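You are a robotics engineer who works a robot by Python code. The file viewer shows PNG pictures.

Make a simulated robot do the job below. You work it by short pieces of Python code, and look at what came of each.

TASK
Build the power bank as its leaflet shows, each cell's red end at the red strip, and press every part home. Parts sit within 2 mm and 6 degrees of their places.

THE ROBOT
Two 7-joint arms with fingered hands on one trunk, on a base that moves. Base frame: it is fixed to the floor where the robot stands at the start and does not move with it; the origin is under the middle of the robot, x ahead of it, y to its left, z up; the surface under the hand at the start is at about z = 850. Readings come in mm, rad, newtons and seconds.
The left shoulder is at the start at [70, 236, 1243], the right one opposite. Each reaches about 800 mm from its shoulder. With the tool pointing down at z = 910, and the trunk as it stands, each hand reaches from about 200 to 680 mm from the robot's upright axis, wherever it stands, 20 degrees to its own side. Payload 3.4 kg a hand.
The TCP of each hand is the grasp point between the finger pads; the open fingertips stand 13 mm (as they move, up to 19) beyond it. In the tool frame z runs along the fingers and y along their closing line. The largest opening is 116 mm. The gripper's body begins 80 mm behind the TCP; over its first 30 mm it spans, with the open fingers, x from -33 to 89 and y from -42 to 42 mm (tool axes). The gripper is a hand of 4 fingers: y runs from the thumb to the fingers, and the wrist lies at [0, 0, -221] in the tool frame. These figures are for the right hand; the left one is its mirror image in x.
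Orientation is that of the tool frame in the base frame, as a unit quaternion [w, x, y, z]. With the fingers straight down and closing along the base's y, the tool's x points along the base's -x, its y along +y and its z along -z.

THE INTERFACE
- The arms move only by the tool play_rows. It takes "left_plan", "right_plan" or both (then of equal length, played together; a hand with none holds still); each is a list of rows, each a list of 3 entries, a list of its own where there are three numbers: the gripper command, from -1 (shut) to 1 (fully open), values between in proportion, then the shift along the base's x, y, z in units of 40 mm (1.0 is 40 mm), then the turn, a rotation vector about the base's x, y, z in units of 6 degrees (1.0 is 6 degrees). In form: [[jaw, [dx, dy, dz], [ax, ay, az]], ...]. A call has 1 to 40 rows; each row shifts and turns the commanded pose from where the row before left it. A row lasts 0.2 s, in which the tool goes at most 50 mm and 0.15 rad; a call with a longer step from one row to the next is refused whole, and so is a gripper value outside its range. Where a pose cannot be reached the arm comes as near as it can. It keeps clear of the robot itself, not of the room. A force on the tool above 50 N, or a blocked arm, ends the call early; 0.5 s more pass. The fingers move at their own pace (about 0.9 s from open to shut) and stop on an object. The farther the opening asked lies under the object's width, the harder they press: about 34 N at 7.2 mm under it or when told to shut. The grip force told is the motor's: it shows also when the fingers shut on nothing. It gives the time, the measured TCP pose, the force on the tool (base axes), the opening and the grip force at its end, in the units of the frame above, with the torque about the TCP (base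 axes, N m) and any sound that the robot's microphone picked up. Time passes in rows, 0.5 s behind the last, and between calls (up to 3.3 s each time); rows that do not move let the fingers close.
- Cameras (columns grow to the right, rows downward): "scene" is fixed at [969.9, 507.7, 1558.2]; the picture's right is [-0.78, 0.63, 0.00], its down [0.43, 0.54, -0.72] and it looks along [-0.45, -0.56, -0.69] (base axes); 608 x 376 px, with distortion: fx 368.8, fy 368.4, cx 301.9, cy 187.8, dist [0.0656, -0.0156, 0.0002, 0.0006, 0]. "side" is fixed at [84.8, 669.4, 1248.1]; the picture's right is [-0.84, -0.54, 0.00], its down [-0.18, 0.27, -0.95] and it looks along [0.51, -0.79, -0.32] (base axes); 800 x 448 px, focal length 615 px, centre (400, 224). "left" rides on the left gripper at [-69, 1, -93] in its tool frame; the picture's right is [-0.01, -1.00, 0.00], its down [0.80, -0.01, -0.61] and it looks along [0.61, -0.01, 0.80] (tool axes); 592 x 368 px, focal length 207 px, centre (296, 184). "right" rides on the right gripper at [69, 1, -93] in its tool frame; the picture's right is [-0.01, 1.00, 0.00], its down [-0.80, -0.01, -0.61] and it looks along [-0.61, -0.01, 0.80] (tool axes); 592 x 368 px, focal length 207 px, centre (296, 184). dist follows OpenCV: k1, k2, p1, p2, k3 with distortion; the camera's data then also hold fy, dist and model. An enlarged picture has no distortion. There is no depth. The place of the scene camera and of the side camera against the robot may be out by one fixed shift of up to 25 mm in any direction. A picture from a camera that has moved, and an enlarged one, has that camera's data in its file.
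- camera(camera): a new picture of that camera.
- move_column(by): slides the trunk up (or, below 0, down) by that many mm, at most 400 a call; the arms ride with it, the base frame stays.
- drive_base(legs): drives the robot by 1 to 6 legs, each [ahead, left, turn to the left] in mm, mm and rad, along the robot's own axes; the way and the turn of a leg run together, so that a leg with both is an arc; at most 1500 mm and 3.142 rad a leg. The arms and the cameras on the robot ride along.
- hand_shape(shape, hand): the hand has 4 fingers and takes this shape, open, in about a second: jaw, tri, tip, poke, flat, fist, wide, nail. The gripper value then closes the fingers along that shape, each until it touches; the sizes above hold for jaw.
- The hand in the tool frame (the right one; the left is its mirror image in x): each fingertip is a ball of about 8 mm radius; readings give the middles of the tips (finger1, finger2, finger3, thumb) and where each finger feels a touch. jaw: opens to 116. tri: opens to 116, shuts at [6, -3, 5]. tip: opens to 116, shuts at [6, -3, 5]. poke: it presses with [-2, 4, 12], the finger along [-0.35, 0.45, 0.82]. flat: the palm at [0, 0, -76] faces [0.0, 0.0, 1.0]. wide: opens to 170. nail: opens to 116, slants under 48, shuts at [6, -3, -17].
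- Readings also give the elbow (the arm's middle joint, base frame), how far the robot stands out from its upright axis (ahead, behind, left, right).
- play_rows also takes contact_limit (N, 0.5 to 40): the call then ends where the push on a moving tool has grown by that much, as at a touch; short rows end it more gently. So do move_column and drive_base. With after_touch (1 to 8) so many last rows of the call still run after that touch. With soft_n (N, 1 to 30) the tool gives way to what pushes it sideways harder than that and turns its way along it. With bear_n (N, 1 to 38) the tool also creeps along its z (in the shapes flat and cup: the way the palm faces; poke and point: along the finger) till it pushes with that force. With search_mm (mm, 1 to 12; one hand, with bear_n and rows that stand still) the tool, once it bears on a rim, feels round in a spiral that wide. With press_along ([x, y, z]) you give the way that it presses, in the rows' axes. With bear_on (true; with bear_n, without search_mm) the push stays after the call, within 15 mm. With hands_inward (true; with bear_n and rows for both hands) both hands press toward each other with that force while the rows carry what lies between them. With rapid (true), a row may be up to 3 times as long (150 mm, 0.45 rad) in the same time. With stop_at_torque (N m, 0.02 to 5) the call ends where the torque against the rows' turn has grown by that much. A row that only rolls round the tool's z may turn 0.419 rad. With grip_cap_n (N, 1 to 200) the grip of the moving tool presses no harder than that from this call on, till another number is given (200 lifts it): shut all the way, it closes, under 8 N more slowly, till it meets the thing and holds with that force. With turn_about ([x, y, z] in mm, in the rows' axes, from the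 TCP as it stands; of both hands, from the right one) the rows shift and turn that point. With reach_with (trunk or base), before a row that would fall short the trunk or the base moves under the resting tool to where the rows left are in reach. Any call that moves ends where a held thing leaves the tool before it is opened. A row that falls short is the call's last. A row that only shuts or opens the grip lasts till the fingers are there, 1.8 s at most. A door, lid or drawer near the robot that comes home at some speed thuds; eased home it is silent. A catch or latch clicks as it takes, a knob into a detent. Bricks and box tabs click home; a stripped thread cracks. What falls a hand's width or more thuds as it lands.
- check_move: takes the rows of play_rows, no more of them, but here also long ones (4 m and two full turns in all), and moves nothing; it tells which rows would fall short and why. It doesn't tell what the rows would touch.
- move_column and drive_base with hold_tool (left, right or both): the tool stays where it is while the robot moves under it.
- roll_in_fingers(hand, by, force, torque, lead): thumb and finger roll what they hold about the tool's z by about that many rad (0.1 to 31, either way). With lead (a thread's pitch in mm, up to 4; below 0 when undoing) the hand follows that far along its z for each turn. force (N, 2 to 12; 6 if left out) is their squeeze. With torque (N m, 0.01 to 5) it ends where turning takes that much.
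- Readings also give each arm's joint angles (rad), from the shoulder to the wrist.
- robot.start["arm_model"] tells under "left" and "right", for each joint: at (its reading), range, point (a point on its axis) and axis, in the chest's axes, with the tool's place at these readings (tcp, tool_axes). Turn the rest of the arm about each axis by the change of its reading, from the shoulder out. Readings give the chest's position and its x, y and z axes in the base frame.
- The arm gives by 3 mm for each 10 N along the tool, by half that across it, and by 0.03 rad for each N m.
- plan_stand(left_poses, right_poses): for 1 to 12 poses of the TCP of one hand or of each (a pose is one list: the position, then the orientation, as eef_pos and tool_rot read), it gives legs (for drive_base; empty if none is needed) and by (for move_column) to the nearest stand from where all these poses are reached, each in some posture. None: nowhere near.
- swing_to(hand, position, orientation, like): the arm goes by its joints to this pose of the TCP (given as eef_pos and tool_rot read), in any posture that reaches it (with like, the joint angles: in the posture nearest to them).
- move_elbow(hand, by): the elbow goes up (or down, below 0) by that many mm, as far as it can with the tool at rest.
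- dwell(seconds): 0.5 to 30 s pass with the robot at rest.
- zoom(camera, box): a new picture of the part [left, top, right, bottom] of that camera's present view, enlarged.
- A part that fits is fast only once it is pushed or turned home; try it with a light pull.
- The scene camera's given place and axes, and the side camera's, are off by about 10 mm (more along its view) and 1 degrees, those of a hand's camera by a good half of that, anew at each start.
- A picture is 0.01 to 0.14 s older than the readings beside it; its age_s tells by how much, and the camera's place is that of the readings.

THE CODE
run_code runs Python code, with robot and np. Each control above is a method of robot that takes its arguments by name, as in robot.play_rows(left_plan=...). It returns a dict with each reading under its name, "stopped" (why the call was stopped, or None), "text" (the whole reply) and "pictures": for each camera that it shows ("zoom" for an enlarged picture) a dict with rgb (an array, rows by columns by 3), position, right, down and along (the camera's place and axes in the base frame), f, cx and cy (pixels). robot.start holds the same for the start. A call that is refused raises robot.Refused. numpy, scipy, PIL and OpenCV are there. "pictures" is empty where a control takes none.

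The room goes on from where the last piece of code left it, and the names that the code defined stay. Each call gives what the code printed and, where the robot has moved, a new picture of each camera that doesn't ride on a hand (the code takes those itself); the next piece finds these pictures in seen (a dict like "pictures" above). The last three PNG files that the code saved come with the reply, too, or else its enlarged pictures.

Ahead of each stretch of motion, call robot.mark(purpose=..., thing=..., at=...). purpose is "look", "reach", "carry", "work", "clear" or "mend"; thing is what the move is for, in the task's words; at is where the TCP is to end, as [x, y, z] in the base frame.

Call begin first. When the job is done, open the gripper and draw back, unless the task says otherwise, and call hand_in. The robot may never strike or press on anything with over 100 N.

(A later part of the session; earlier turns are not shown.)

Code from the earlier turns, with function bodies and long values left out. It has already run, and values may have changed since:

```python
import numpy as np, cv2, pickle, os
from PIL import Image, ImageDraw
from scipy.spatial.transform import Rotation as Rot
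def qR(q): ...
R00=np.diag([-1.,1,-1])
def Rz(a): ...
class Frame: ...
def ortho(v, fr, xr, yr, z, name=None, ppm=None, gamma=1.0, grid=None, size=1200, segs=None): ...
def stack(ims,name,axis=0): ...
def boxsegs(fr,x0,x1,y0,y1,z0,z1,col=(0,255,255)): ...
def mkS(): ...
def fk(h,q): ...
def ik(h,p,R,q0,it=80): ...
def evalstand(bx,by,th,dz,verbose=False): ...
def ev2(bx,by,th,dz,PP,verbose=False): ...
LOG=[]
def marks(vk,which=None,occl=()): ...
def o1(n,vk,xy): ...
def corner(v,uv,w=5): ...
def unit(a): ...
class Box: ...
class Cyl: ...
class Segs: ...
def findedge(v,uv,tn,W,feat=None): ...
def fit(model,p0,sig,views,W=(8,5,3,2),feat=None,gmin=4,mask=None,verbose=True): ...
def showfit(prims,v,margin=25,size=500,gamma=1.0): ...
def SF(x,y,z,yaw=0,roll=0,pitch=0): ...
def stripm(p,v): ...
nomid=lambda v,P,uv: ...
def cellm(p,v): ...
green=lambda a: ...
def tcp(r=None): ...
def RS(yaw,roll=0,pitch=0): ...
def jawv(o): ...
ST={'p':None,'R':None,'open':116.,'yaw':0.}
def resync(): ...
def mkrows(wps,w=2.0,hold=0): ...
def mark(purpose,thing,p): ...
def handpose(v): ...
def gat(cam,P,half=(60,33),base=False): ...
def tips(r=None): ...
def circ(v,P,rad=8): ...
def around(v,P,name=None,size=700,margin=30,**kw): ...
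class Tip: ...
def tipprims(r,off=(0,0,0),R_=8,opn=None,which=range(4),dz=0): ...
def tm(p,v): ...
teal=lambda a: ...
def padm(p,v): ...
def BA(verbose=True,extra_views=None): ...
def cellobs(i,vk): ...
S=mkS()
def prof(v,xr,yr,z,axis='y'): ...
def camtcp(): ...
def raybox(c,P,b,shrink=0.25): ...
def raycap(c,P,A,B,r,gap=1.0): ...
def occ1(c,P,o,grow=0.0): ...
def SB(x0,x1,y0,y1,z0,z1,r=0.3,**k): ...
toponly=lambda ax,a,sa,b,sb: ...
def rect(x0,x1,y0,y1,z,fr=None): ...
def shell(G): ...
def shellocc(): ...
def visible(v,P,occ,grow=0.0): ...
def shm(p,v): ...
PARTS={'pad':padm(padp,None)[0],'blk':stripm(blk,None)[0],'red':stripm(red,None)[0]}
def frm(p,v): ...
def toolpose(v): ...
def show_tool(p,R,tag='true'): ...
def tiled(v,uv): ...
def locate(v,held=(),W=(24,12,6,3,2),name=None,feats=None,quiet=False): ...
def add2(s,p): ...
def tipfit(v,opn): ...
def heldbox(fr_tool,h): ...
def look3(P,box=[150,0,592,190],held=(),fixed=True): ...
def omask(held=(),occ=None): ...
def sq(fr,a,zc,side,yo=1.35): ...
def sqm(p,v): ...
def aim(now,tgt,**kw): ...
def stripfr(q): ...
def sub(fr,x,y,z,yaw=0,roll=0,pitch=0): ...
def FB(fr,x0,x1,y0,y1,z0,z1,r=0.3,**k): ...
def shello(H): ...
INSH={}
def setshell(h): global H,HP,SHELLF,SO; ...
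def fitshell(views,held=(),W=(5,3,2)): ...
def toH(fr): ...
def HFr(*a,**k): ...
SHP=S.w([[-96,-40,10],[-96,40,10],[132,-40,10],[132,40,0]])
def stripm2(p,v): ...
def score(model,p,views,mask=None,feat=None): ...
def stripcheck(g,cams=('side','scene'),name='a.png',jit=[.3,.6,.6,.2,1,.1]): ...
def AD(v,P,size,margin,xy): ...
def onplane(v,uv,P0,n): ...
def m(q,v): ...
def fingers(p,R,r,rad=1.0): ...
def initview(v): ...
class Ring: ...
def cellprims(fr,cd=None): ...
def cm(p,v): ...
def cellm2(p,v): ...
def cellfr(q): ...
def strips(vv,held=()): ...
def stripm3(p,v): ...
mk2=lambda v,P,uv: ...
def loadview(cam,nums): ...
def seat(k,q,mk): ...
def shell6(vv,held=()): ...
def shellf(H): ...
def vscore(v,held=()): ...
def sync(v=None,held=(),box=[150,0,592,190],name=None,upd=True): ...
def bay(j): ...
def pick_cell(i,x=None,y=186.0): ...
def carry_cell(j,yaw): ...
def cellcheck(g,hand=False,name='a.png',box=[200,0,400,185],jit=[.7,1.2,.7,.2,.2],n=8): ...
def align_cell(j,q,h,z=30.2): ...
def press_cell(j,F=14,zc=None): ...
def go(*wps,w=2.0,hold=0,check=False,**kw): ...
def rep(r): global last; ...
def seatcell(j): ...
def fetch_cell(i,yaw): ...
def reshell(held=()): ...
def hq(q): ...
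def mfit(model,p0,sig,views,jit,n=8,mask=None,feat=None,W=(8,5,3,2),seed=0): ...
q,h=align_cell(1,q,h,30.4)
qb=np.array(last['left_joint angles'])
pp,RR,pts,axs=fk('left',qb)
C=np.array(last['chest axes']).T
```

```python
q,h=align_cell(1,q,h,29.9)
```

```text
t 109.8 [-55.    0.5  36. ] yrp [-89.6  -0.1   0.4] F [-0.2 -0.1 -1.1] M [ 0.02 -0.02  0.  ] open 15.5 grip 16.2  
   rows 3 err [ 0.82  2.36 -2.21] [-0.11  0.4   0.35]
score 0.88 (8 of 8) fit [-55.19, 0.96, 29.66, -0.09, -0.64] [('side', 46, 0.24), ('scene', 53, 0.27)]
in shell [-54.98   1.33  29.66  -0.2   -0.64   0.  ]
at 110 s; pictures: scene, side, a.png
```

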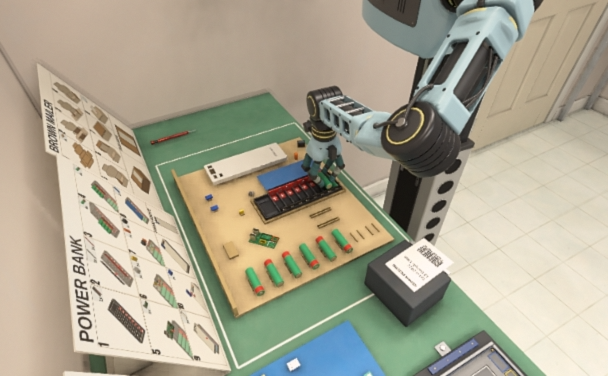

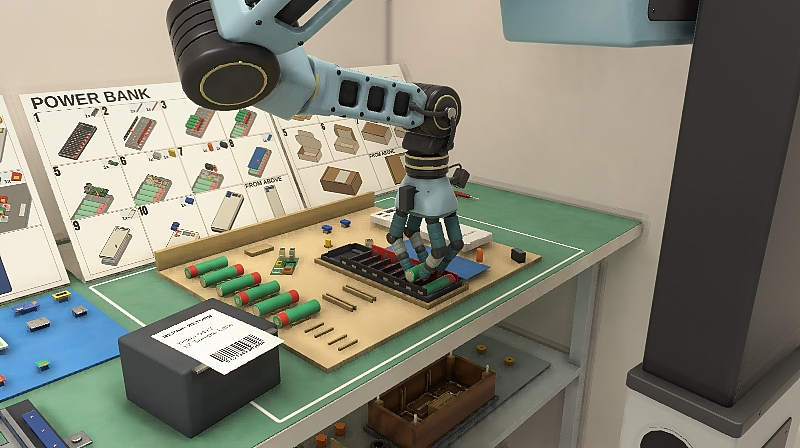

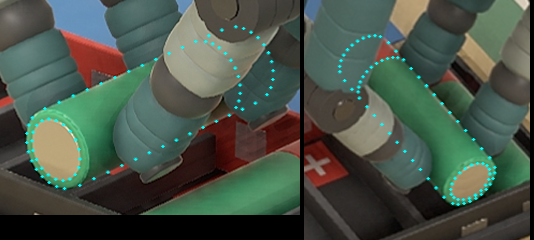

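```python
def dq(n=1):
    for a,b in zip(LOG[-n-1:-1],LOG[-n:]): print('%.1f'%b['time'],(1000*(np.array(b['left_joint angles'])-a['left_joint angles'])).round().astype(int))
dq(2)
for a,b in zip(LOG[3:34],LOG[4:35]):
    d=(1000*(np.array(b['left_joint angles'])-a['left_joint angles'])).round().astype(int)
    if 0<np.abs(d).max()<80: print('%.1f'%b['time'],d,np.round(S.R.T@(np.array(b['left_eef_pos'])-a['left_eef_pos']),1))
```

```text
109.2 [ -8   0  -8 -12 -12 -16  -2]
109.8 [ 0  0  1 -5  2 -2 -4]
15.0 [-14 -21 -10 -36 -15 -22 -10] [ -0.1  -0.3 -13. ]
19.9 [ -2  -9  -1 -12   0   9  10] [ 0.3  0.7 -1.8]
21.3 [ -3  -5  -4 -11  -4  -5  -1] [-0.1 -0.  -3.7]
21.9 [-2  2  2  0  0 -2  5] [-0.5  0.9 -0.1]
23.7 [ -7  -6  -4 -21  -3 -16  -7] [ 0.3 -0.  -7.6]
25.1 [-2 -3  2 -7  0 -5 -4] [-0.1 -0.5 -0.2]
27.7 [16 28 11 67  7 35 20] [-0.7  2.  17.2]
29.7 [ -9 -18  -7 -39 -11 -21  -7] [ 1.  -2.1 -9.7]
32.5 [-12 -17  -8 -32 -14 -19  -1] [  0.8  -1.6 -10. ]
33.8 [ 0  1  0  0 -2 -2  0] [ 0.   0.  -0.2]
37.9 [ 0 -4 -2 -4  0 -2 -7] [ 1.1 -0.1 -0.4]
39.1 [ -7  -7  -7 -26  -7 -20  -9] [ 0.5  0.6 -9.3]
45.8 [19 18 12 51 19 36  6] [-0.7  1.4 16.1]
47.8 [-11 -13 -10 -33 -12 -24  -7] [ 0.3 -2.8 -8.9]
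53.5 [-15 -37  -9 -59 -23 -26  -3] [  0.6  -0.6 -17.5]
54.7 [0 0 0 0 0 0 1] [ 0.2 -0.1 -0.1]
59.9 [ -9 -21 -13 -42 -17 -26  -2] [ -1.3  -5.4 -10.4]
64.2 [ -9 -30  -7 -38 -16 -12  -5] [ 1.2 -1.3 -9.7]
70.2 [ -4   1  -1 -56   3 -47 -46] [ 10.7   2.8 -13.2]
71.5 [ 0 -1  0  0  0 -2 -2] [ 0.3 -1.5  1.2]
72.7 [ 4  3  1 12  4  9  6] [-0.2  0.6  1.6]
73.5 [ 0 -3  0 -3  0  2  0] [ 0.4 -0.3  0.1]
at 110 s; pictures: none, as the robot has not moved
```

```python
mark('carry','cell',(-55.5,-3,38))
r=go(dict(d=(0,-1.2,0),n=1),w=0,hold=1); dq()
q,h=cellcheck([bay(1)[0],bay(1)[1],29.7,0,-.5])
```

```text
t 110.6 [-54.1  -1.3  36.6] yrp [-89.9  -0.    0.5] F [-0.7 -1.2 -1.1] M [0.01 0.   0.01] open 15.5 grip 15.8  
   rows 2 err [ 1.72  1.78 -1.61] [-0.04  0.48  0.12]
110.6 [ 0 -7  0 -6  0  2  2]
score 0.89 (8 of 8) fit [-54.92, -0.95, 29.77, -0.06, -0.65] [('side', 46, 0.23), ('scene', 52, 0.3)]
in shell [-54.72  -0.58  29.77  -0.16  -0.65   0.  ]
at 111 s; pictures: scene, side, a.png
```

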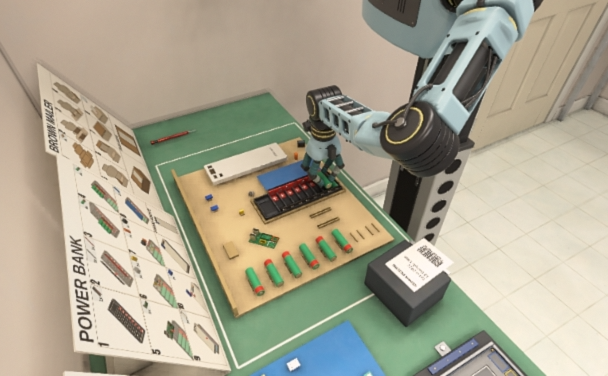

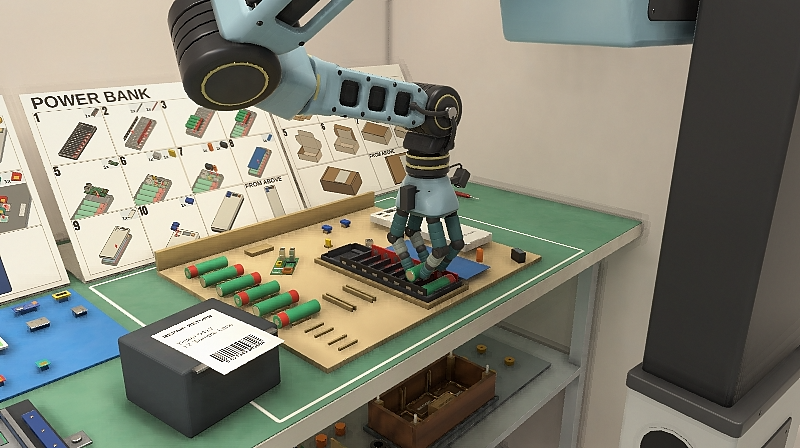

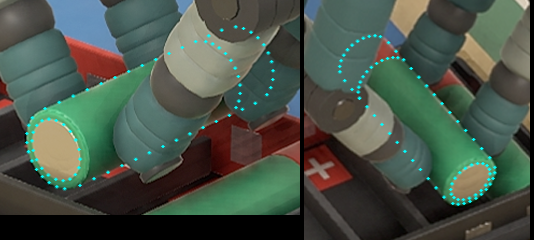

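```python
mark('carry','cell',(-55.5,-2,36))
r=go(dict(d=(-0.2,0.4,-2.0),n=2),w=0,hold=1,contact_limit=2); dq()
q,h=cellcheck([bay(1)[0],bay(1)[1]-.5,28,0,-.5])
```

```text
t 111.5 [-55.7  -2.2  35.8] yrp [-89.7  -0.1   0.4] F [ 1.   0.4 -0.9] M [-0.02 -0.    0.01] open 15.6 grip 16.2  
   rows 3 err [ 0.34  0.52 -0.41] [-0.11  0.4   0.28]
111.5 [-4  0 -3 -3 -4 -5  0]
score 0.86 (8 of 8) fit [-55.56, -0.66, 27.73, -0.04, -0.61] [('side', 45, 0.25), ('scene', 52, 0.26)]
in shell [-55.36  -0.29  27.73  -0.15  -0.61   0.  ]
at 111 s; pictures: scene, side, a.png
```

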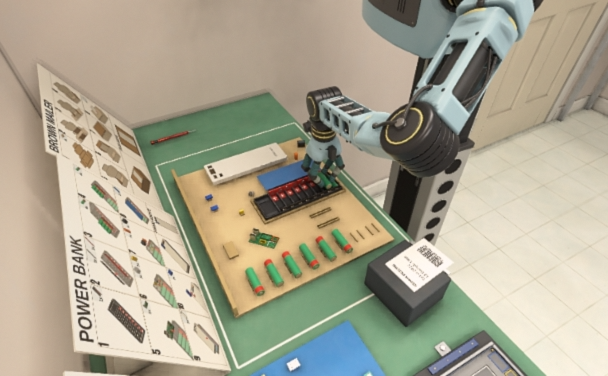

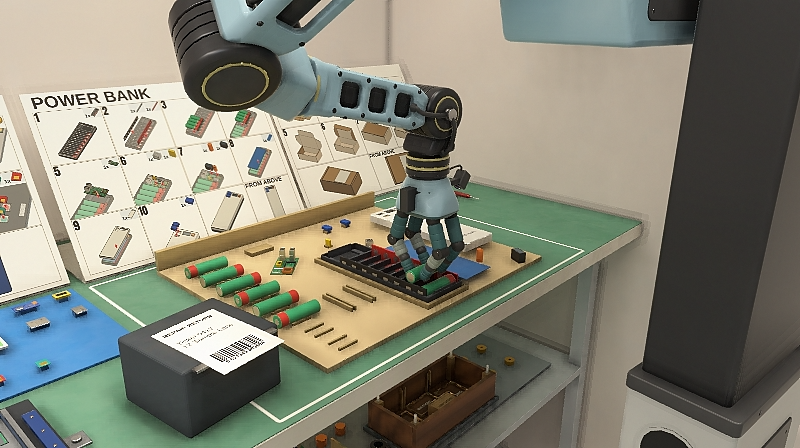

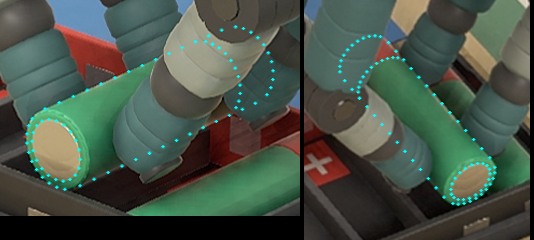

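```python
def col(by,**kw):
    z0=last['chest position'][2]; r=rep(robot.move_column(by=float(by),**kw)); dz=r['chest position'][2]-z0
    ST['p']=ST['p']+[0,0,by if not r['stopped'] else dz]; print('   chest dz %.1f'%dz,end=' '); dq(); return r
mark('carry','cell',(-55.5,-2,32.5))
col(-3.3)
q,h=cellcheck([bay(1)[0],bay(1)[1]-.3,24.4,0,-.5],n=3)
```

```text
t 112.1 [-55.2  -2.9  32.4] yrp [-89.7  -0.1   0.4] F [-0.9  0.3 -0.8] M [0.02 0.   0.01] open 15.6 grip 16.3  
   chest dz 0.0 112.1 [ -5  -4  -4 -11  -5  -7  -2]
score 0.93 (3 of 3) fit [-55.91, -0.15, 24.41, 0.04, -0.55] [('side', 35, 0.23), ('scene', 41, 0.25)]
in shell [-55.71   0.23  24.41  -0.07  -0.55   0.  ]
at 112 s; pictures: scene, side, a.png
```

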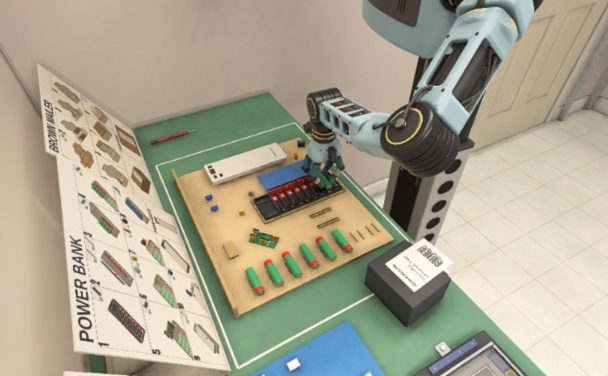

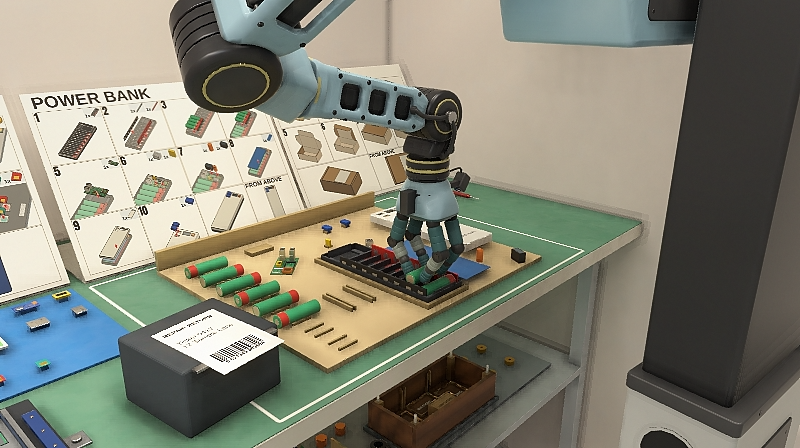

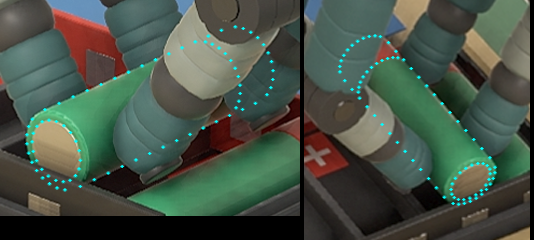

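```python
def heard(r): return [l for l in r['text'].split('\n') if l.startswith('heard')]
def press_cell(j,F=14):
    b=bay(j); p=S.l(ST['p'])
    mark('work','cell',(b[0],b[1],30))
    r1=go(dict(open=21,n=1.5),dict(open=21,n=1),dict(p=(p[0],p[1],35.5),n=1),dict(open=0.3,n=2),w=0.6)
    r=go(dict(d=(0,0,-12),v=2.5),w=0,hold=1,contact_limit=F)
    hs=heard(r1)+heard(r)
    if hs!=['heard: snap']: raise Exception('sound: %s'%hs)
    seatcell(j)
press_cell(1)
fetch_cell(2,-90)
def carry_cell(j,yaw,z=40):
    b=bay(j); p=S.l(ST['p']); mark('carry','cell',(b[0],b[1],z))
    flip=abs(yaw-ST['yaw'])>90; zt=60 if flip else 54
    go(dict(d=(0,0,10),v=9),dict(p=(p[0],p[1]-3,zt-3),v=22),dict(p=(b[0],b[1]+CY,zt),yaw=yaw,v=35),dict(p=(b[0],b[1]+CY,z),v=8),hold=1)
    if last['stopped']: raise Exception('stopped')
CY=-1.0
carry_cell(2,90)
g=[bay(2)[0],bay(2)[1],32,0,0]; reshell(cellm2(g,None)[:1])
q,h=cellcheck(g,jit=[1,2,.7,.2,.2],n=12); dq()
```

```text
t 115.5 [-55.   -1.5  35.2] yrp [-89.7  -0.1   0.4] F [-0.3 -0.1 -0.1] M [ 0.01 -0.02 -0.01] open 0.1 grip 16.6  
   rows 7 err [ 1.05  1.14 -0.34] [-0.11  0.4   0.28]
t 117.1 [-55.9  -1.   31.4] yrp [-89.7  -0.    0.3] F [-1.1  0.3  1.9] M [ 0.06 -0.    0.02] open 0.1 grip 4.4 STOP stopped in row 6 (left hand): the force on the tool changed by as much as was asked; the c ['heard: snap']
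t 120.7 [  4.5 186.8  13.7] yrp [-89.7  -0.3   0.4] F [-0.4 -0.5 -0.4] M [-0.02 -0.01  0.02] open 26.6 grip 0.1  
   rows 12 err [ 0.57  0.83 -0.64] [-0.28  0.38  0.28]
t 122.0 [  4.4 186.9  13.9] yrp [-89.7  -0.1   0.4] F [-0.   0.1  0.3] M [ 0.   -0.01 -0.03] open 16.2 grip 15.9  
   rows 2 err [ 0.45  0.91 -0.44] [-0.11  0.4   0.28]
   touch [[-19.0, 8.1, 5.3], [19.7, 9.3, 4.5], [18.8, -8.5, 4.4], [-19.3, -8.9, 4.4]]
t 128.7 [-32.4  -1.2  38.1] yrp [90.   0.2 -0.3] F [ 0.1  0.5 -0.1] M [0.02 0.   0.  ] open 16.2 grip 15.8  
   rows 31 err [ 1.05  0.16 -1.94] [ 0.19 -0.31  0.03]
fit [-0.2, -0.34, 0.1] [('side', 100, 0.25), ('scene', 232, 0.02)]
score 0.87 (10 of 12) fit [-31.82, 0.05, 29.57, -0.53, -0.23] [('side', 49, 0.23), ('scene', 53, 0.27)]
in shell [-31.62   0.44  29.57  -0.63  -0.23   0.  ]
128.7 [-428 -578  484  -69 -316  534 3295]
at 129 s; pictures: scene, side, a.png
```

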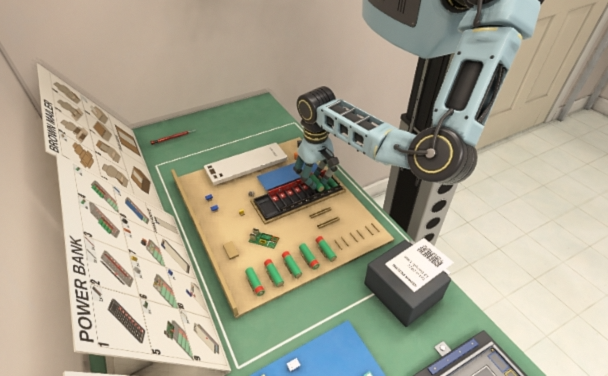

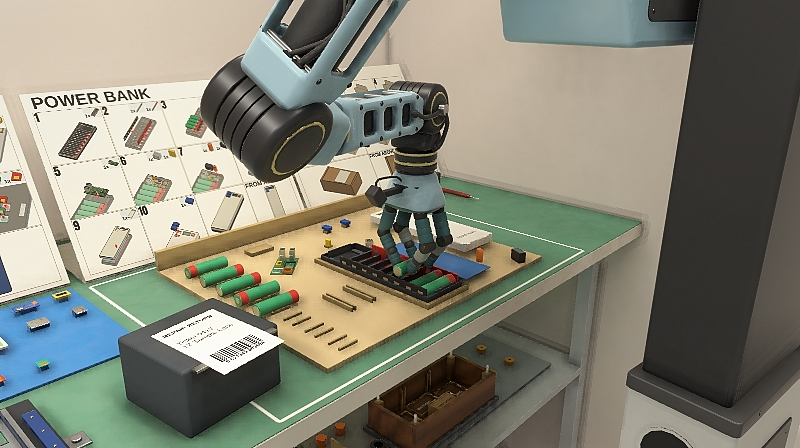

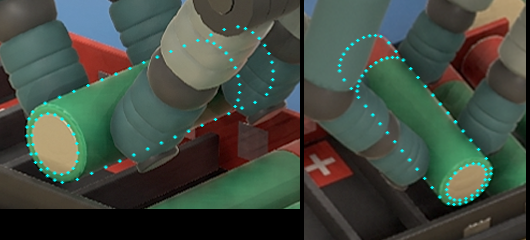

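```python
def step_cell(j,q,h,dz,gy=1.0,bias=0.0):
    d=S.R.T@H.R@np.array([22.2*(j-3.5)-h[0],-(h[1]+h[4]*0.16)*gy+bias,dz]); mark('carry','cell',S.l(ST['p'])+d)
    go(dict(d=d*[1,1,0.15],yaw=ST['yaw']-(h[3]*0.8 if abs(h[3])>0.5 else 0),n=1),dict(d=(0,0,dz*0.85),v=1.5),w=0,hold=1,contact_limit=2); dq()
    if heard(last): raise Exception(heard(last))
    return cellcheck([q[0]+d[0],q[1]+d[1],q[2]+dz,0,0],n=5)
q,h=step_cell(2,q,h,-1.6)
```

```text
t 129.9 [-33.3  -1.6  37.7] yrp [90.6  0.2 -0.1] F [ 0.3 -0.  -1. ] M [-0.02  0.01 -0.03] open 16.2 grip 15.5  
   rows 3 err [ 1.9   0.13 -0.74] [ 0.18 -0.15  0.09]
129.9 [-3 -1  0  2 -4  2  9]
score 0.91 (5 of 5) fit [-33.33, -0.39, 29.27, -0.16, -0.3] [('side', 47, 0.22), ('scene', 53, 0.25)]
in shell [-33.12   0.01  29.27  -0.26  -0.3    0.  ]
at 130 s; pictures: scene, side, a.png
```

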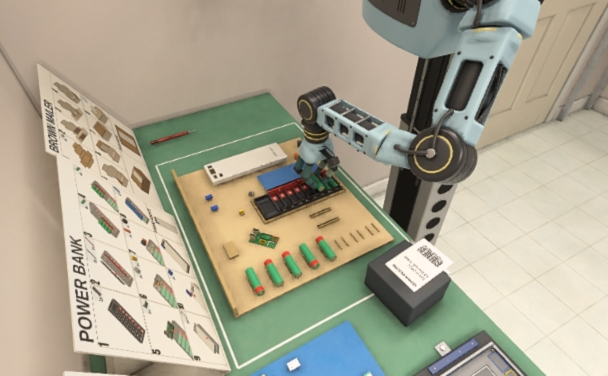

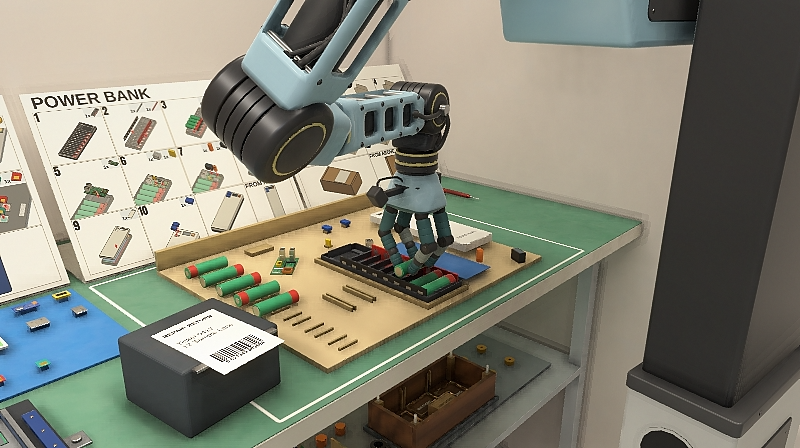

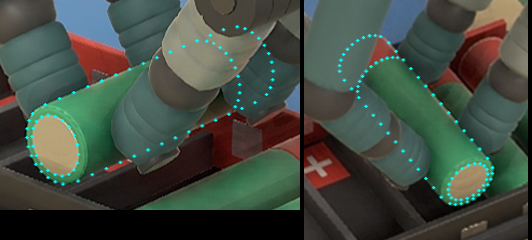

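```python
def lower_cell(j,q,h,z=24.6):
    dz=z-h[2]; mark('carry','cell',S.l(ST['p'])+[0,0,dz])
    go(dict(d=(0,-0.4*(h[1]+h[4]*0.16),dz),v=1.6),w=0,hold=1,contact_limit=2); dq()
    if heard(last) or last['stopped']: raise Exception(heard(last))
    return cellcheck([q[0],q[1],z,0,0],n=5)
q,h=lower_cell(2,q,h)
```

```text
t 130.9 [-33.3   0.3  33.9] yrp [90.6  0.2 -0.1] F [ 0.   0.5 -0.1] M [-0.    0.01  0.02] open 16.2 grip 16.2  ['heard: pop']
   rows 4 err [1.88 2.03 0.13] [ 0.18 -0.15  0.09]
130.9 [ -5   3  -4  -9  -5 -14  -3]
Traceback (most recent call last):
  File "code88", line 7, in <module>
    q,h=lower_cell(2,q,h)
        ~~~~~~~~~~^^^^^^^
  File "code88", line 5, in lower_cell
    if heard(last) or last['stopped']: raise Exception(heard(last))
                                       ^^^^^^^^^^^^^^^^^^^^^^^^^^^^
Exception: ['heard: pop']
at 131 s; pictures: scene, side
```

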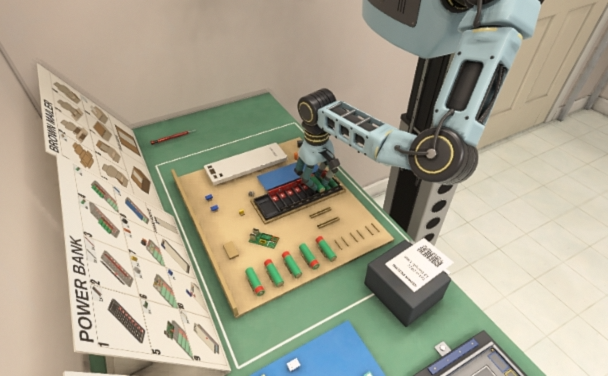

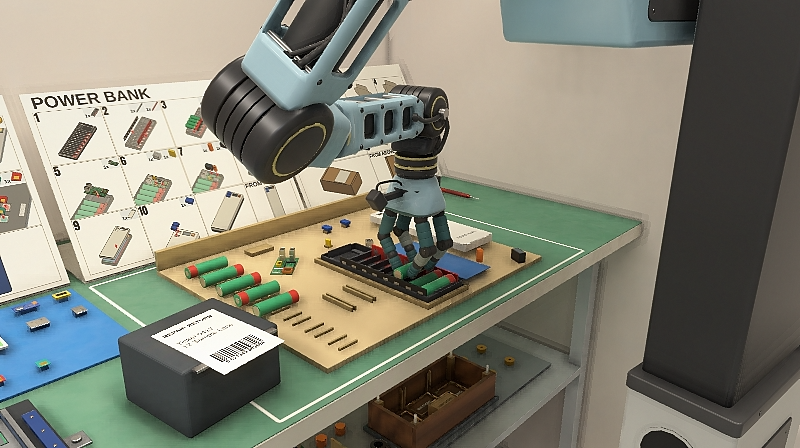

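```python
q,h=cellcheck([q[0],q[1]+1,25.3,0,0],n=8)
held=cellm2(q,None)[:1]
vv=[gat('side',np.r_[SHP,SHP+[0,0,15]]),gat('scene',np.r_[SHP,SHP+[0,0,15]])]; fitshell(vv,held=held); shell6(vv,held); print('cell',hq(q))
sq_=strips(vv,held)
Image.fromarray(showfit(stripm2(sq_['blk'],vv[0]),vv[0],size=1200,gamma=0.7,margin=60)).save('b.png')
```

```text
score 0.92 (8 of 8) fit [-33.46, 1.15, 24.61, -0.13, -0.32] [('side', 38, 0.23), ('scene', 41, 0.25)]
in shell [-33.26   1.54  24.61  -0.23  -0.32   0.  ]
fit [-0.19, -0.32, 0.09] [('side', 82, 0.24), ('scene', 226, 0.01)]
fit [-0.19, -0.33, 0.02, 0.1, 0.09, 0.01] [('side', 81, 0.23), ('scene', 226, 0.01)]
cell [-33.27   1.52  24.61  -0.23  -0.32   0.  ]
score 0.82 (5 of 5) fit [-0.17, -35.32, 9.82, 0.11, 0.91, 0.01] [('side', 61, 0.22), ('scene', 94, 0.1)]
red in shell [ -0.04 -35.     9.82   0.01   0.91   0.01]
score 0.92 (5 of 5) fit [-0.33, 34.75, 9.98, -0.02, -0.53, 0.0] [('side', 76, 0.24), ('scene', 77, 0.24)]
blk in shell [-0.08 35.07  9.98 -0.12 -0.53  0.  ]
at 131 s; pictures: a.png, b.png
```

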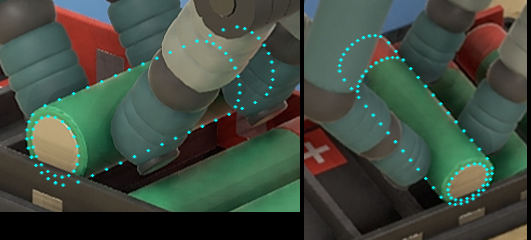

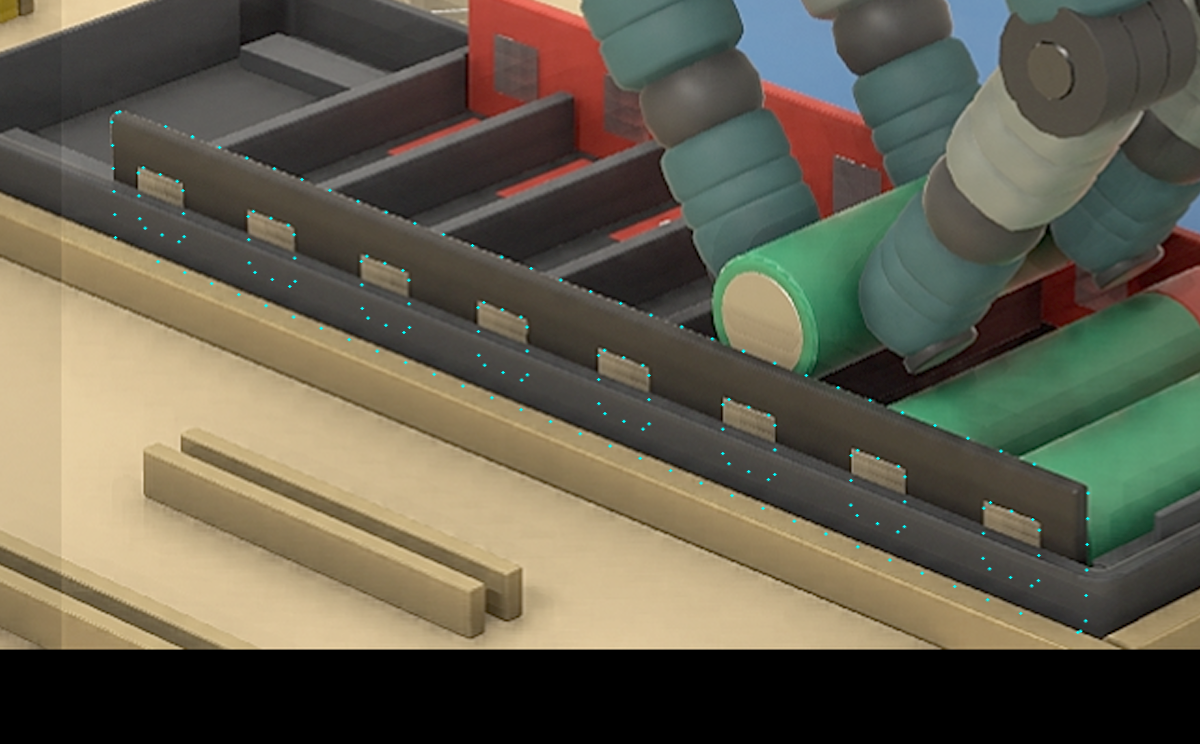

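```python
def eul():
    e=Rot.from_matrix(S.R.T@ST['R']@R00.T).as_euler('zxy',degrees=True); return e[1],e[2]
def wristwp(dx,dy,dz=0,L=229.,**k):
    ro,pi=eul(); return dict(d=(dx*221/L,dy*221/L,dz),roll=ro+np.degrees(dy/L),pitch=pi-np.degrees(dx/L),**k)
def jac(r=None):
    r=r or last; qb=np.array(r['left_joint angles']); pp,RR,pts,axs=fk('left',qb); C=S.R.T@np.array(r['chest axes']).T
    return np.vstack([C@np.cross(axs,pp-pts).T,C@axs.T])
J=jac(); Wt=np.diag([1/1000]*3+[1]*3)
print('pinv for -4.7 z',1000*np.linalg.pinv(Wt@J)@Wt@[0,0,-4.7,0,0,0]); print('null',np.linalg.svd(Wt@J)[2][-1])
mark('mend','cell',S.l(ST['p'])+[0,-1.3,0])
go(wristwp(0,-1.35,n=1),w=0,hold=1); dq()
q,h=cellcheck([q[0],q[1]-1.2,24.6,0,0],n=5)
```

```text
pinv for -4.7 z [ -3.61  -2.77  -4.03 -14.2   -5.29 -12.68  -3.42]
null [ 0.55  0.14 -0.58  0.    0.37 -0.26  0.38]
t 131.7 [-34.7  -1.4  33.5] yrp [90.6  0.2 -0.1] F [-0.1 -0.4 -1.1] M [-0.02  0.01  0.  ] open 16.2 grip 16.2  
   rows 2 err [ 0.43  1.68 -0.27] [ 0.51 -0.15  0.09]
131.7 [ 1 -7 -1 -5  0  1  1]
score 0.93 (5 of 5) fit [-33.71, -0.26, 24.51, -0.1, -0.32] [('side', 38, 0.22), ('scene', 43, 0.25)]
in shell [-33.52   0.12  24.51  -0.19  -0.32   0.  ]
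at 132 s; pictures: scene, side, a.png
```

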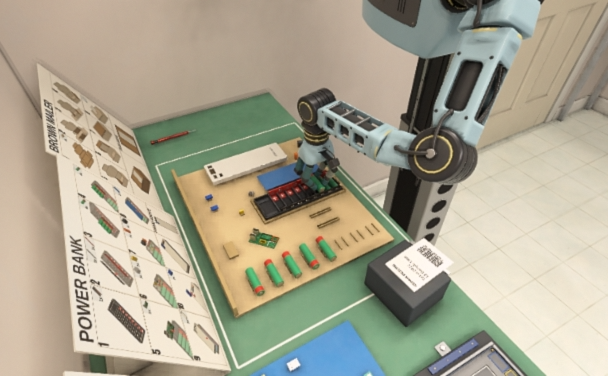

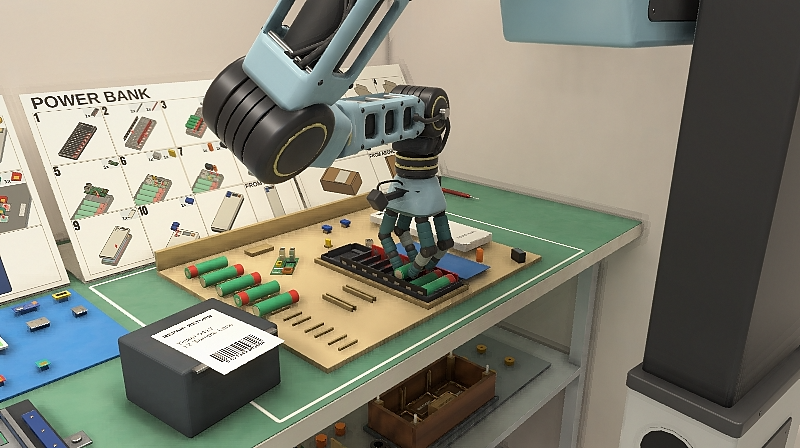

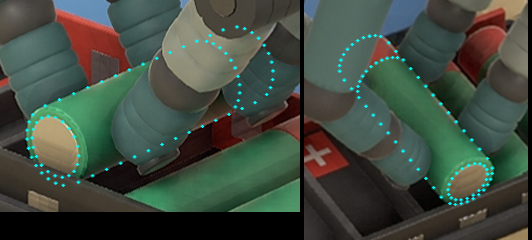

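```python
ST['R']=RS(ST['yaw'])
try: press_cell(2)
except Exception as e: print('EXC',e)
mark('mend','black strip',(0,15.5,33))
ST['p']=ST['p']+S.R@np.array([0.6,1.2,0])
go(dict(d=(0,0,8),v=8),dict(p=(-0.2,15.5,40),yaw=90,v=20),dict(p=(-0.2,15.5,37),v=5),w=1.2,hold=1)
v=sync(box=[150,0,450,150])
```

```text
t 134.9 [-33.4  -1.3  34.7] yrp [90.6  0.2 -0.1] F [-0.1 -0.  -0.2] M [-0.    0.03  0.  ] open 0.0 grip 16.4  
   rows 7 err [ 1.75  1.69 -0.84] [ 0.18 -0.15  0.09]
t 136.6 [-32.7  -2.   30.4] yrp [90.4 -0.2 -0. ] F [-2.   2.3  3.4] M [ 0.05  0.02 -0.05] open 0.0 grip 4.9 STOP stopped in row 6 (left hand): the force on the tool changed by as much as was asked; the c ['heard: snap']
t 138.3 [ 1.6 16.5 36.6] yrp [90.1 -0.1 -0.1] F [ 0.3 -0.5 -0.1] M [-0.01  0.02 -0.05] open 0.0 grip 15.9  
   rows 6 err [ 1.83  1.   -0.44] [-0.07 -0.09  0.12]
   locate n 37 med 0.24 in1.5 0.84 extra [ 0.05  0.04 -0.07] [-0.66 -0.52 -0.11] sd [0.21 0.15 0.1 ]
   true [ 1.73 16.85 35.91] yaw 90.01 roll -0.13 pitch 0.10
   scores [0.78, 0.78, 0.48] true-cmd [ 1.93  1.35 -1.09] [-0.13  0.1   0.01]
at 138 s; pictures: scene, side, 541_zoom.png, 542_zoom.png, 543_zoom.png
```

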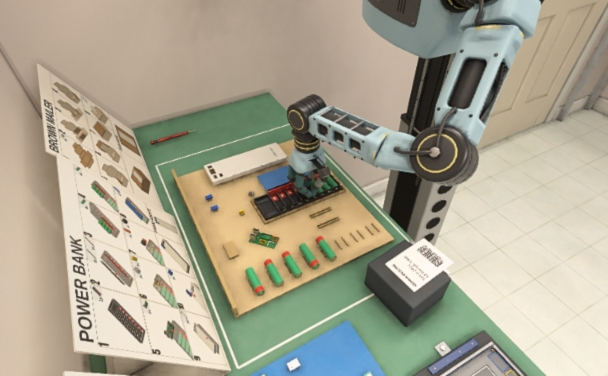

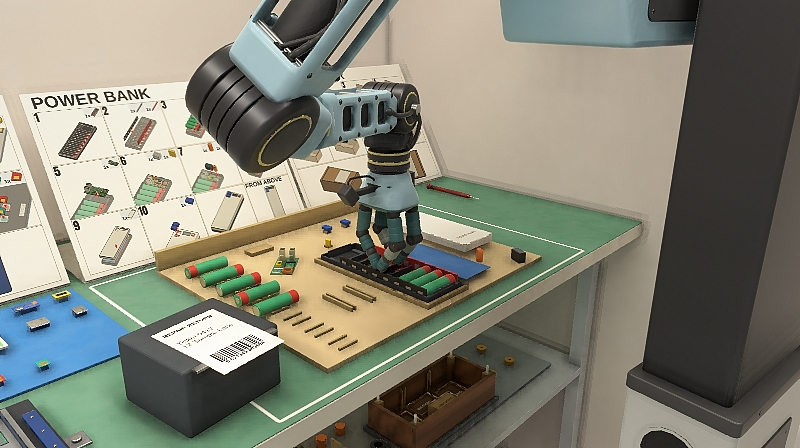

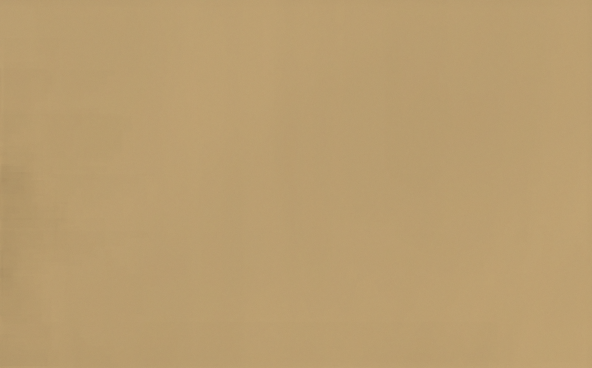

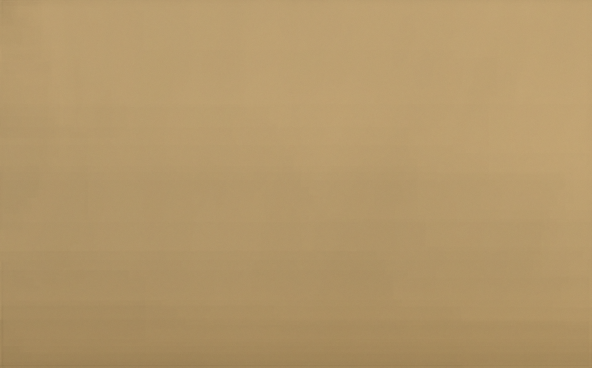

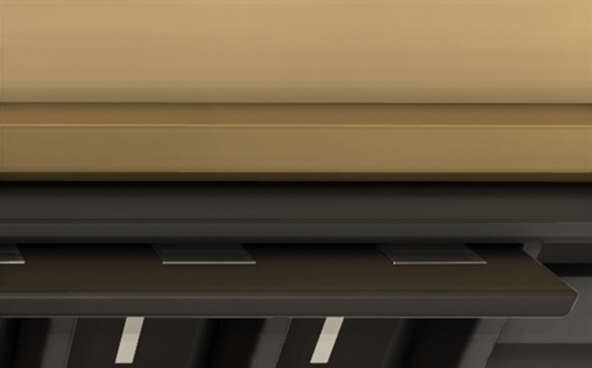

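```python
mark('mend','black strip',(1,15.8,31))
r=go(dict(d=(0,-0.8,-2),n=1),dict(d=(0,0,-10),v=2.5),w=0,hold=1,contact_limit=14); print(r.get('left_touch'),r['left_fingertips'])
def nop(): Image.fromarray(np.zeros((8,8,3),np.uint8)).save('a.png')
nop()
```

```text
t 139.8 [ 0.7 14.  34. ] yrp [90.   0.2  0. ] F [1.4 0.5 3.5] M [ 0.08  0.06 -0.03] open 0.0 grip 16.2 STOP stopped in row 5 (left hand): the force on the tool changed by as much as was asked; the c ['heard: snap']
None [[-18.9, 4.1, 4.2], [18.7, 5.5, 4.5], [19.5, -5.2, 5.0], [-17.7, -5.0, 3.8]]
at 140 s; pictures: scene, side, a.png
```

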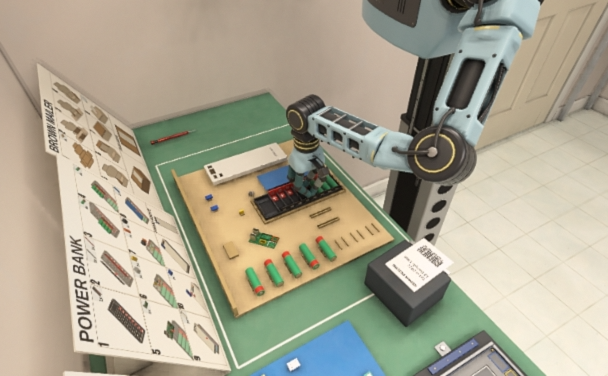

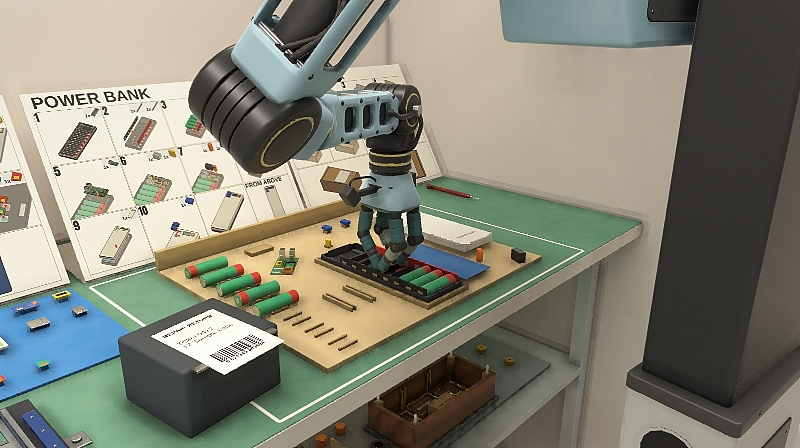

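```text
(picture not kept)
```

```python
def cell_hover(i,j,y_pick,y_place):
    fetch_cell(i,y_pick)
    if any(heard(r) for r in LOG[-2:]): print('SOUND',[heard(r) for r in LOG[-2:]])
    carry_cell(j,y_place,41.5)
    g=[bay(j)[0],bay(j)[1],33.3,0,0]; reshell(cellm2(g,None)[:1])
    return cellcheck(g,jit=[1,2,1,.2,.2],n=12)
CY=-0.7
q,h=cell_hover(3,3,90,90)
```

```text
t 142.5 [ 46.6 184.3  13.9] yrp [89.9 -0.2  0.1] F [-0.8  0.8  0.7] M [ 0.01 -0.04 -0.03] open 25.0 grip 0.0  
   rows 11 err [-1.25 -1.74 -0.44] [-0.25  0.06 -0.13]
t 143.7 [ 47.1 184.4  13.9] yrp [89.9 -0.2  0.1] F [ 0.5 -0.1  0.2] M [-0.01 -0.    0.02] open 16.7 grip 15.7  
   rows 2 err [-0.78 -1.56 -0.44] [-0.25  0.06 -0.13]
   touch [[-20.0, 8.1, 5.2], [19.1, 8.4, 4.8], [19.4, -10.6, 5.0], [-19.0, -10.0, 5.0]]
t 146.8 [-10.9  -4.7  42.6] yrp [89.9 -0.1  0.1] F [-0.4 -0.3 -0.5] M [ 0.01  0.01 -0.01] open 16.7 grip 15.8  
   rows 13 err [ 0.41 -3.68  1.06] [-0.09  0.07 -0.13]
fit [-0.22, -0.49, -0.0] [('side', 75, 0.25), ('scene', 204, 0.01)]
score 0.95 (12 of 12) fit [-10.38, -2.35, 34.44, -0.33, 1.09] [('side', 44, 0.24), ('scene', 52, 0.25)]
in shell [-10.15  -1.87  34.44  -0.32   1.09   0.  ]
at 147 s; pictures: scene, side, a.png
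```

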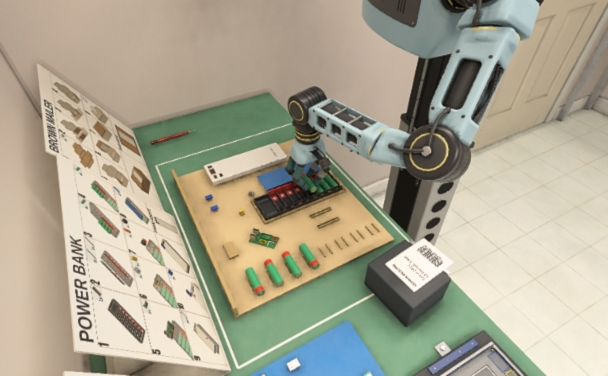

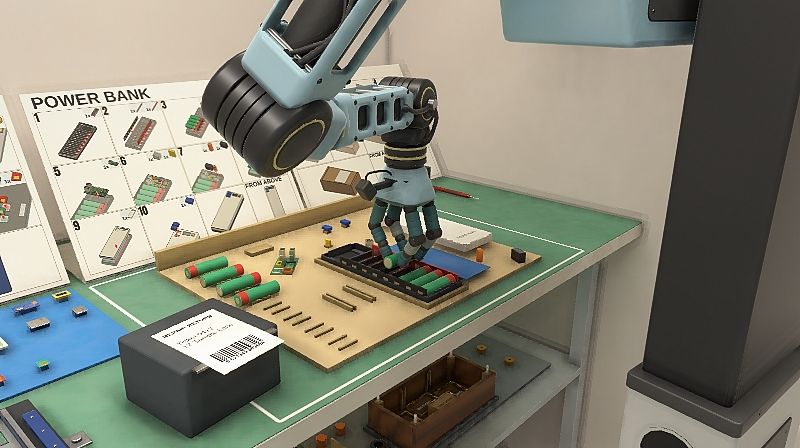

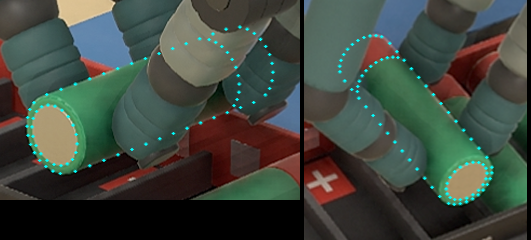

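```python
q,h=step_cell(3,q,h,30.5-h[2])
```

```text
t 148.0 [-13.   -1.6  37.7] yrp [89.9 -0.1  0.1] F [-0.4 -0.4 -0.1] M [-0.02 -0.    0.03] open 16.9 grip 15.8  
   rows 5 err [-0.78 -2.28  0.1 ] [-0.09  0.07 -0.13]
148.0 [ -8  11  -3   1  -6 -13  -2]
score 0.93 (5 of 5) fit [-11.66, 0.69, 30.83, -0.41, 1.07] [('side', 44, 0.24), ('scene', 53, 0.23)]
in shell [-11.43   1.17  30.83  -0.4    1.07   0.  ]
at 148 s; pictures: scene, side, a.png
```

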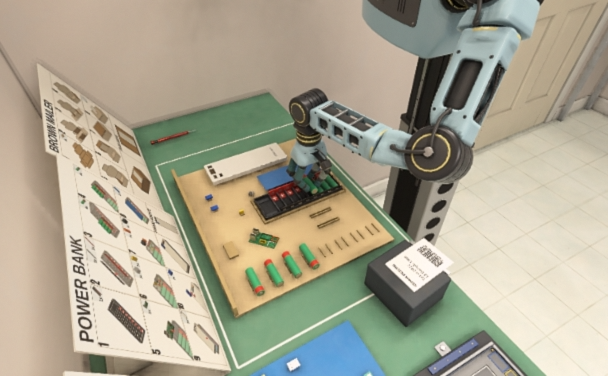

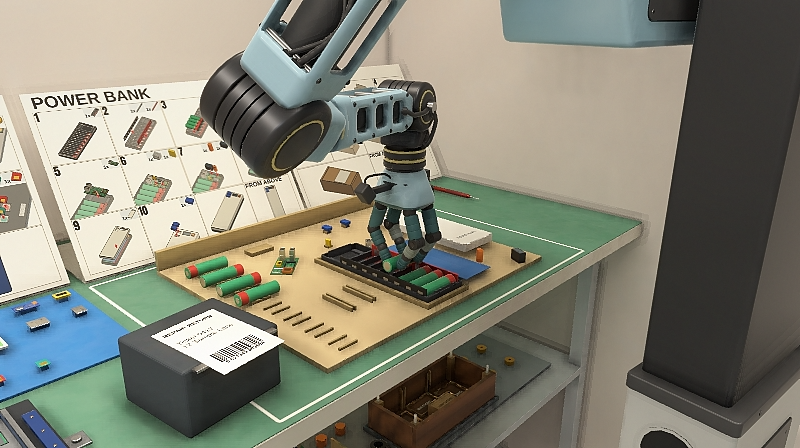

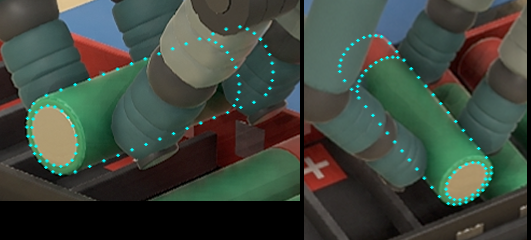

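```python
def shift_cell(j,q,h,dz=0.,gy=1.0):
    d=S.R.T@H.R@np.array([(22.2*(j-3.5)-h[0])*(abs(22.2*(j-3.5)-h[0])>0.6),-(h[1]+h[4]*0.08)*gy,dz]); mark('carry','cell',S.l(ST['p'])+d)
    go(dict(d=d,n=1),w=0,hold=1); dq()
    if heard(last): raise Exception(heard(last))
    return cellcheck([q[0]+d[0],q[1]+d[1]/2,q[2]+dz,0,0],n=6)
q,h=shift_cell(3,q,h,-0.3)
```

```text
t 148.7 [-11.5  -1.3  38.2] yrp [89.9 -0.1  0.1] F [-0.3 -0.5 -0.2] M [ 0.02  0.   -0.01] open 16.9 grip 16.2  
   rows 2 err [ 0.79 -0.66  0.9 ] [-0.09  0.07 -0.13]
148.7 [ 0 -6  0 -5 -1 -1 -1]
score 0.93 (6 of 6) fit [-11.81, 0.11, 29.75, -0.22, 1.21] [('side', 44, 0.24), ('scene', 53, 0.25)]
in shell [-11.59   0.59  29.75  -0.22   1.21   0.  ]
at 149 s; pictures: scene, side, a.png
```

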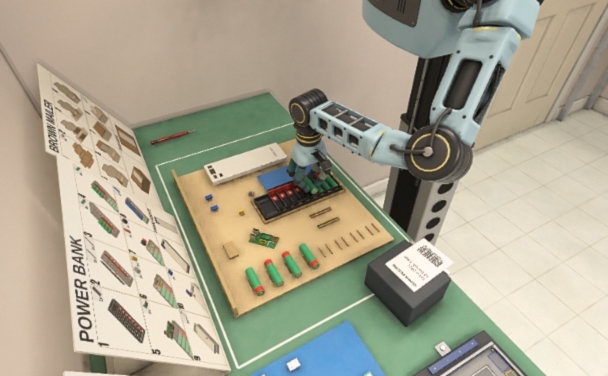

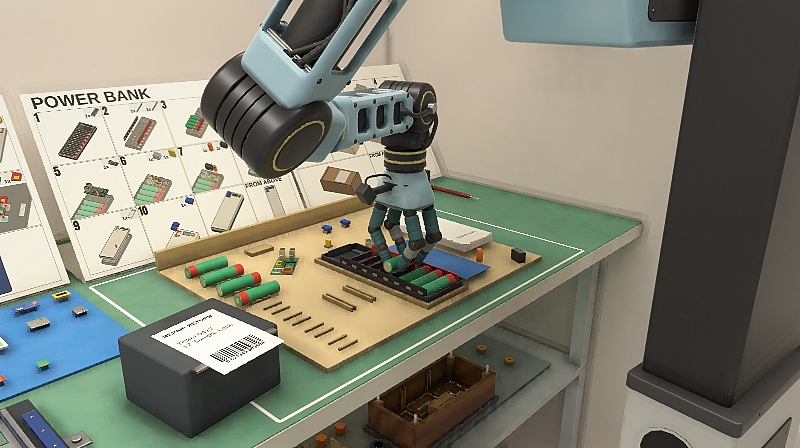

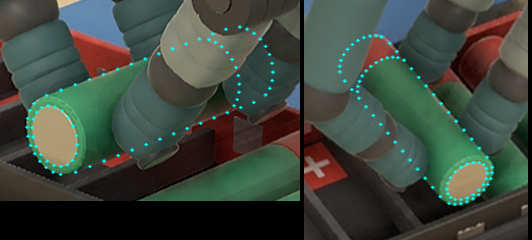

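```python
q,h=shift_cell(3,q,h,0,0.9)
```

```text
t 149.2 [-13.4  -3.5  37.7] yrp [89.9 -0.1  0.1] F [ 0.3 -0.5 -0.7] M [-0.03  0.   -0.03] open 16.9 grip 16.1  
   rows 2 err [-1.17 -2.29  0.4 ] [-0.09  0.07 -0.13]
149.2 [ 0 -1 -2 -3 -2  0  1]
score 0.92 (6 of 6) fit [-11.55, -0.57, 29.52, -0.27, 1.18] [('side', 44, 0.23), ('scene', 53, 0.26)]
in shell [-11.33  -0.08  29.52  -0.26   1.18   0.  ]
at 149 s; pictures: scene, side, a.png
```

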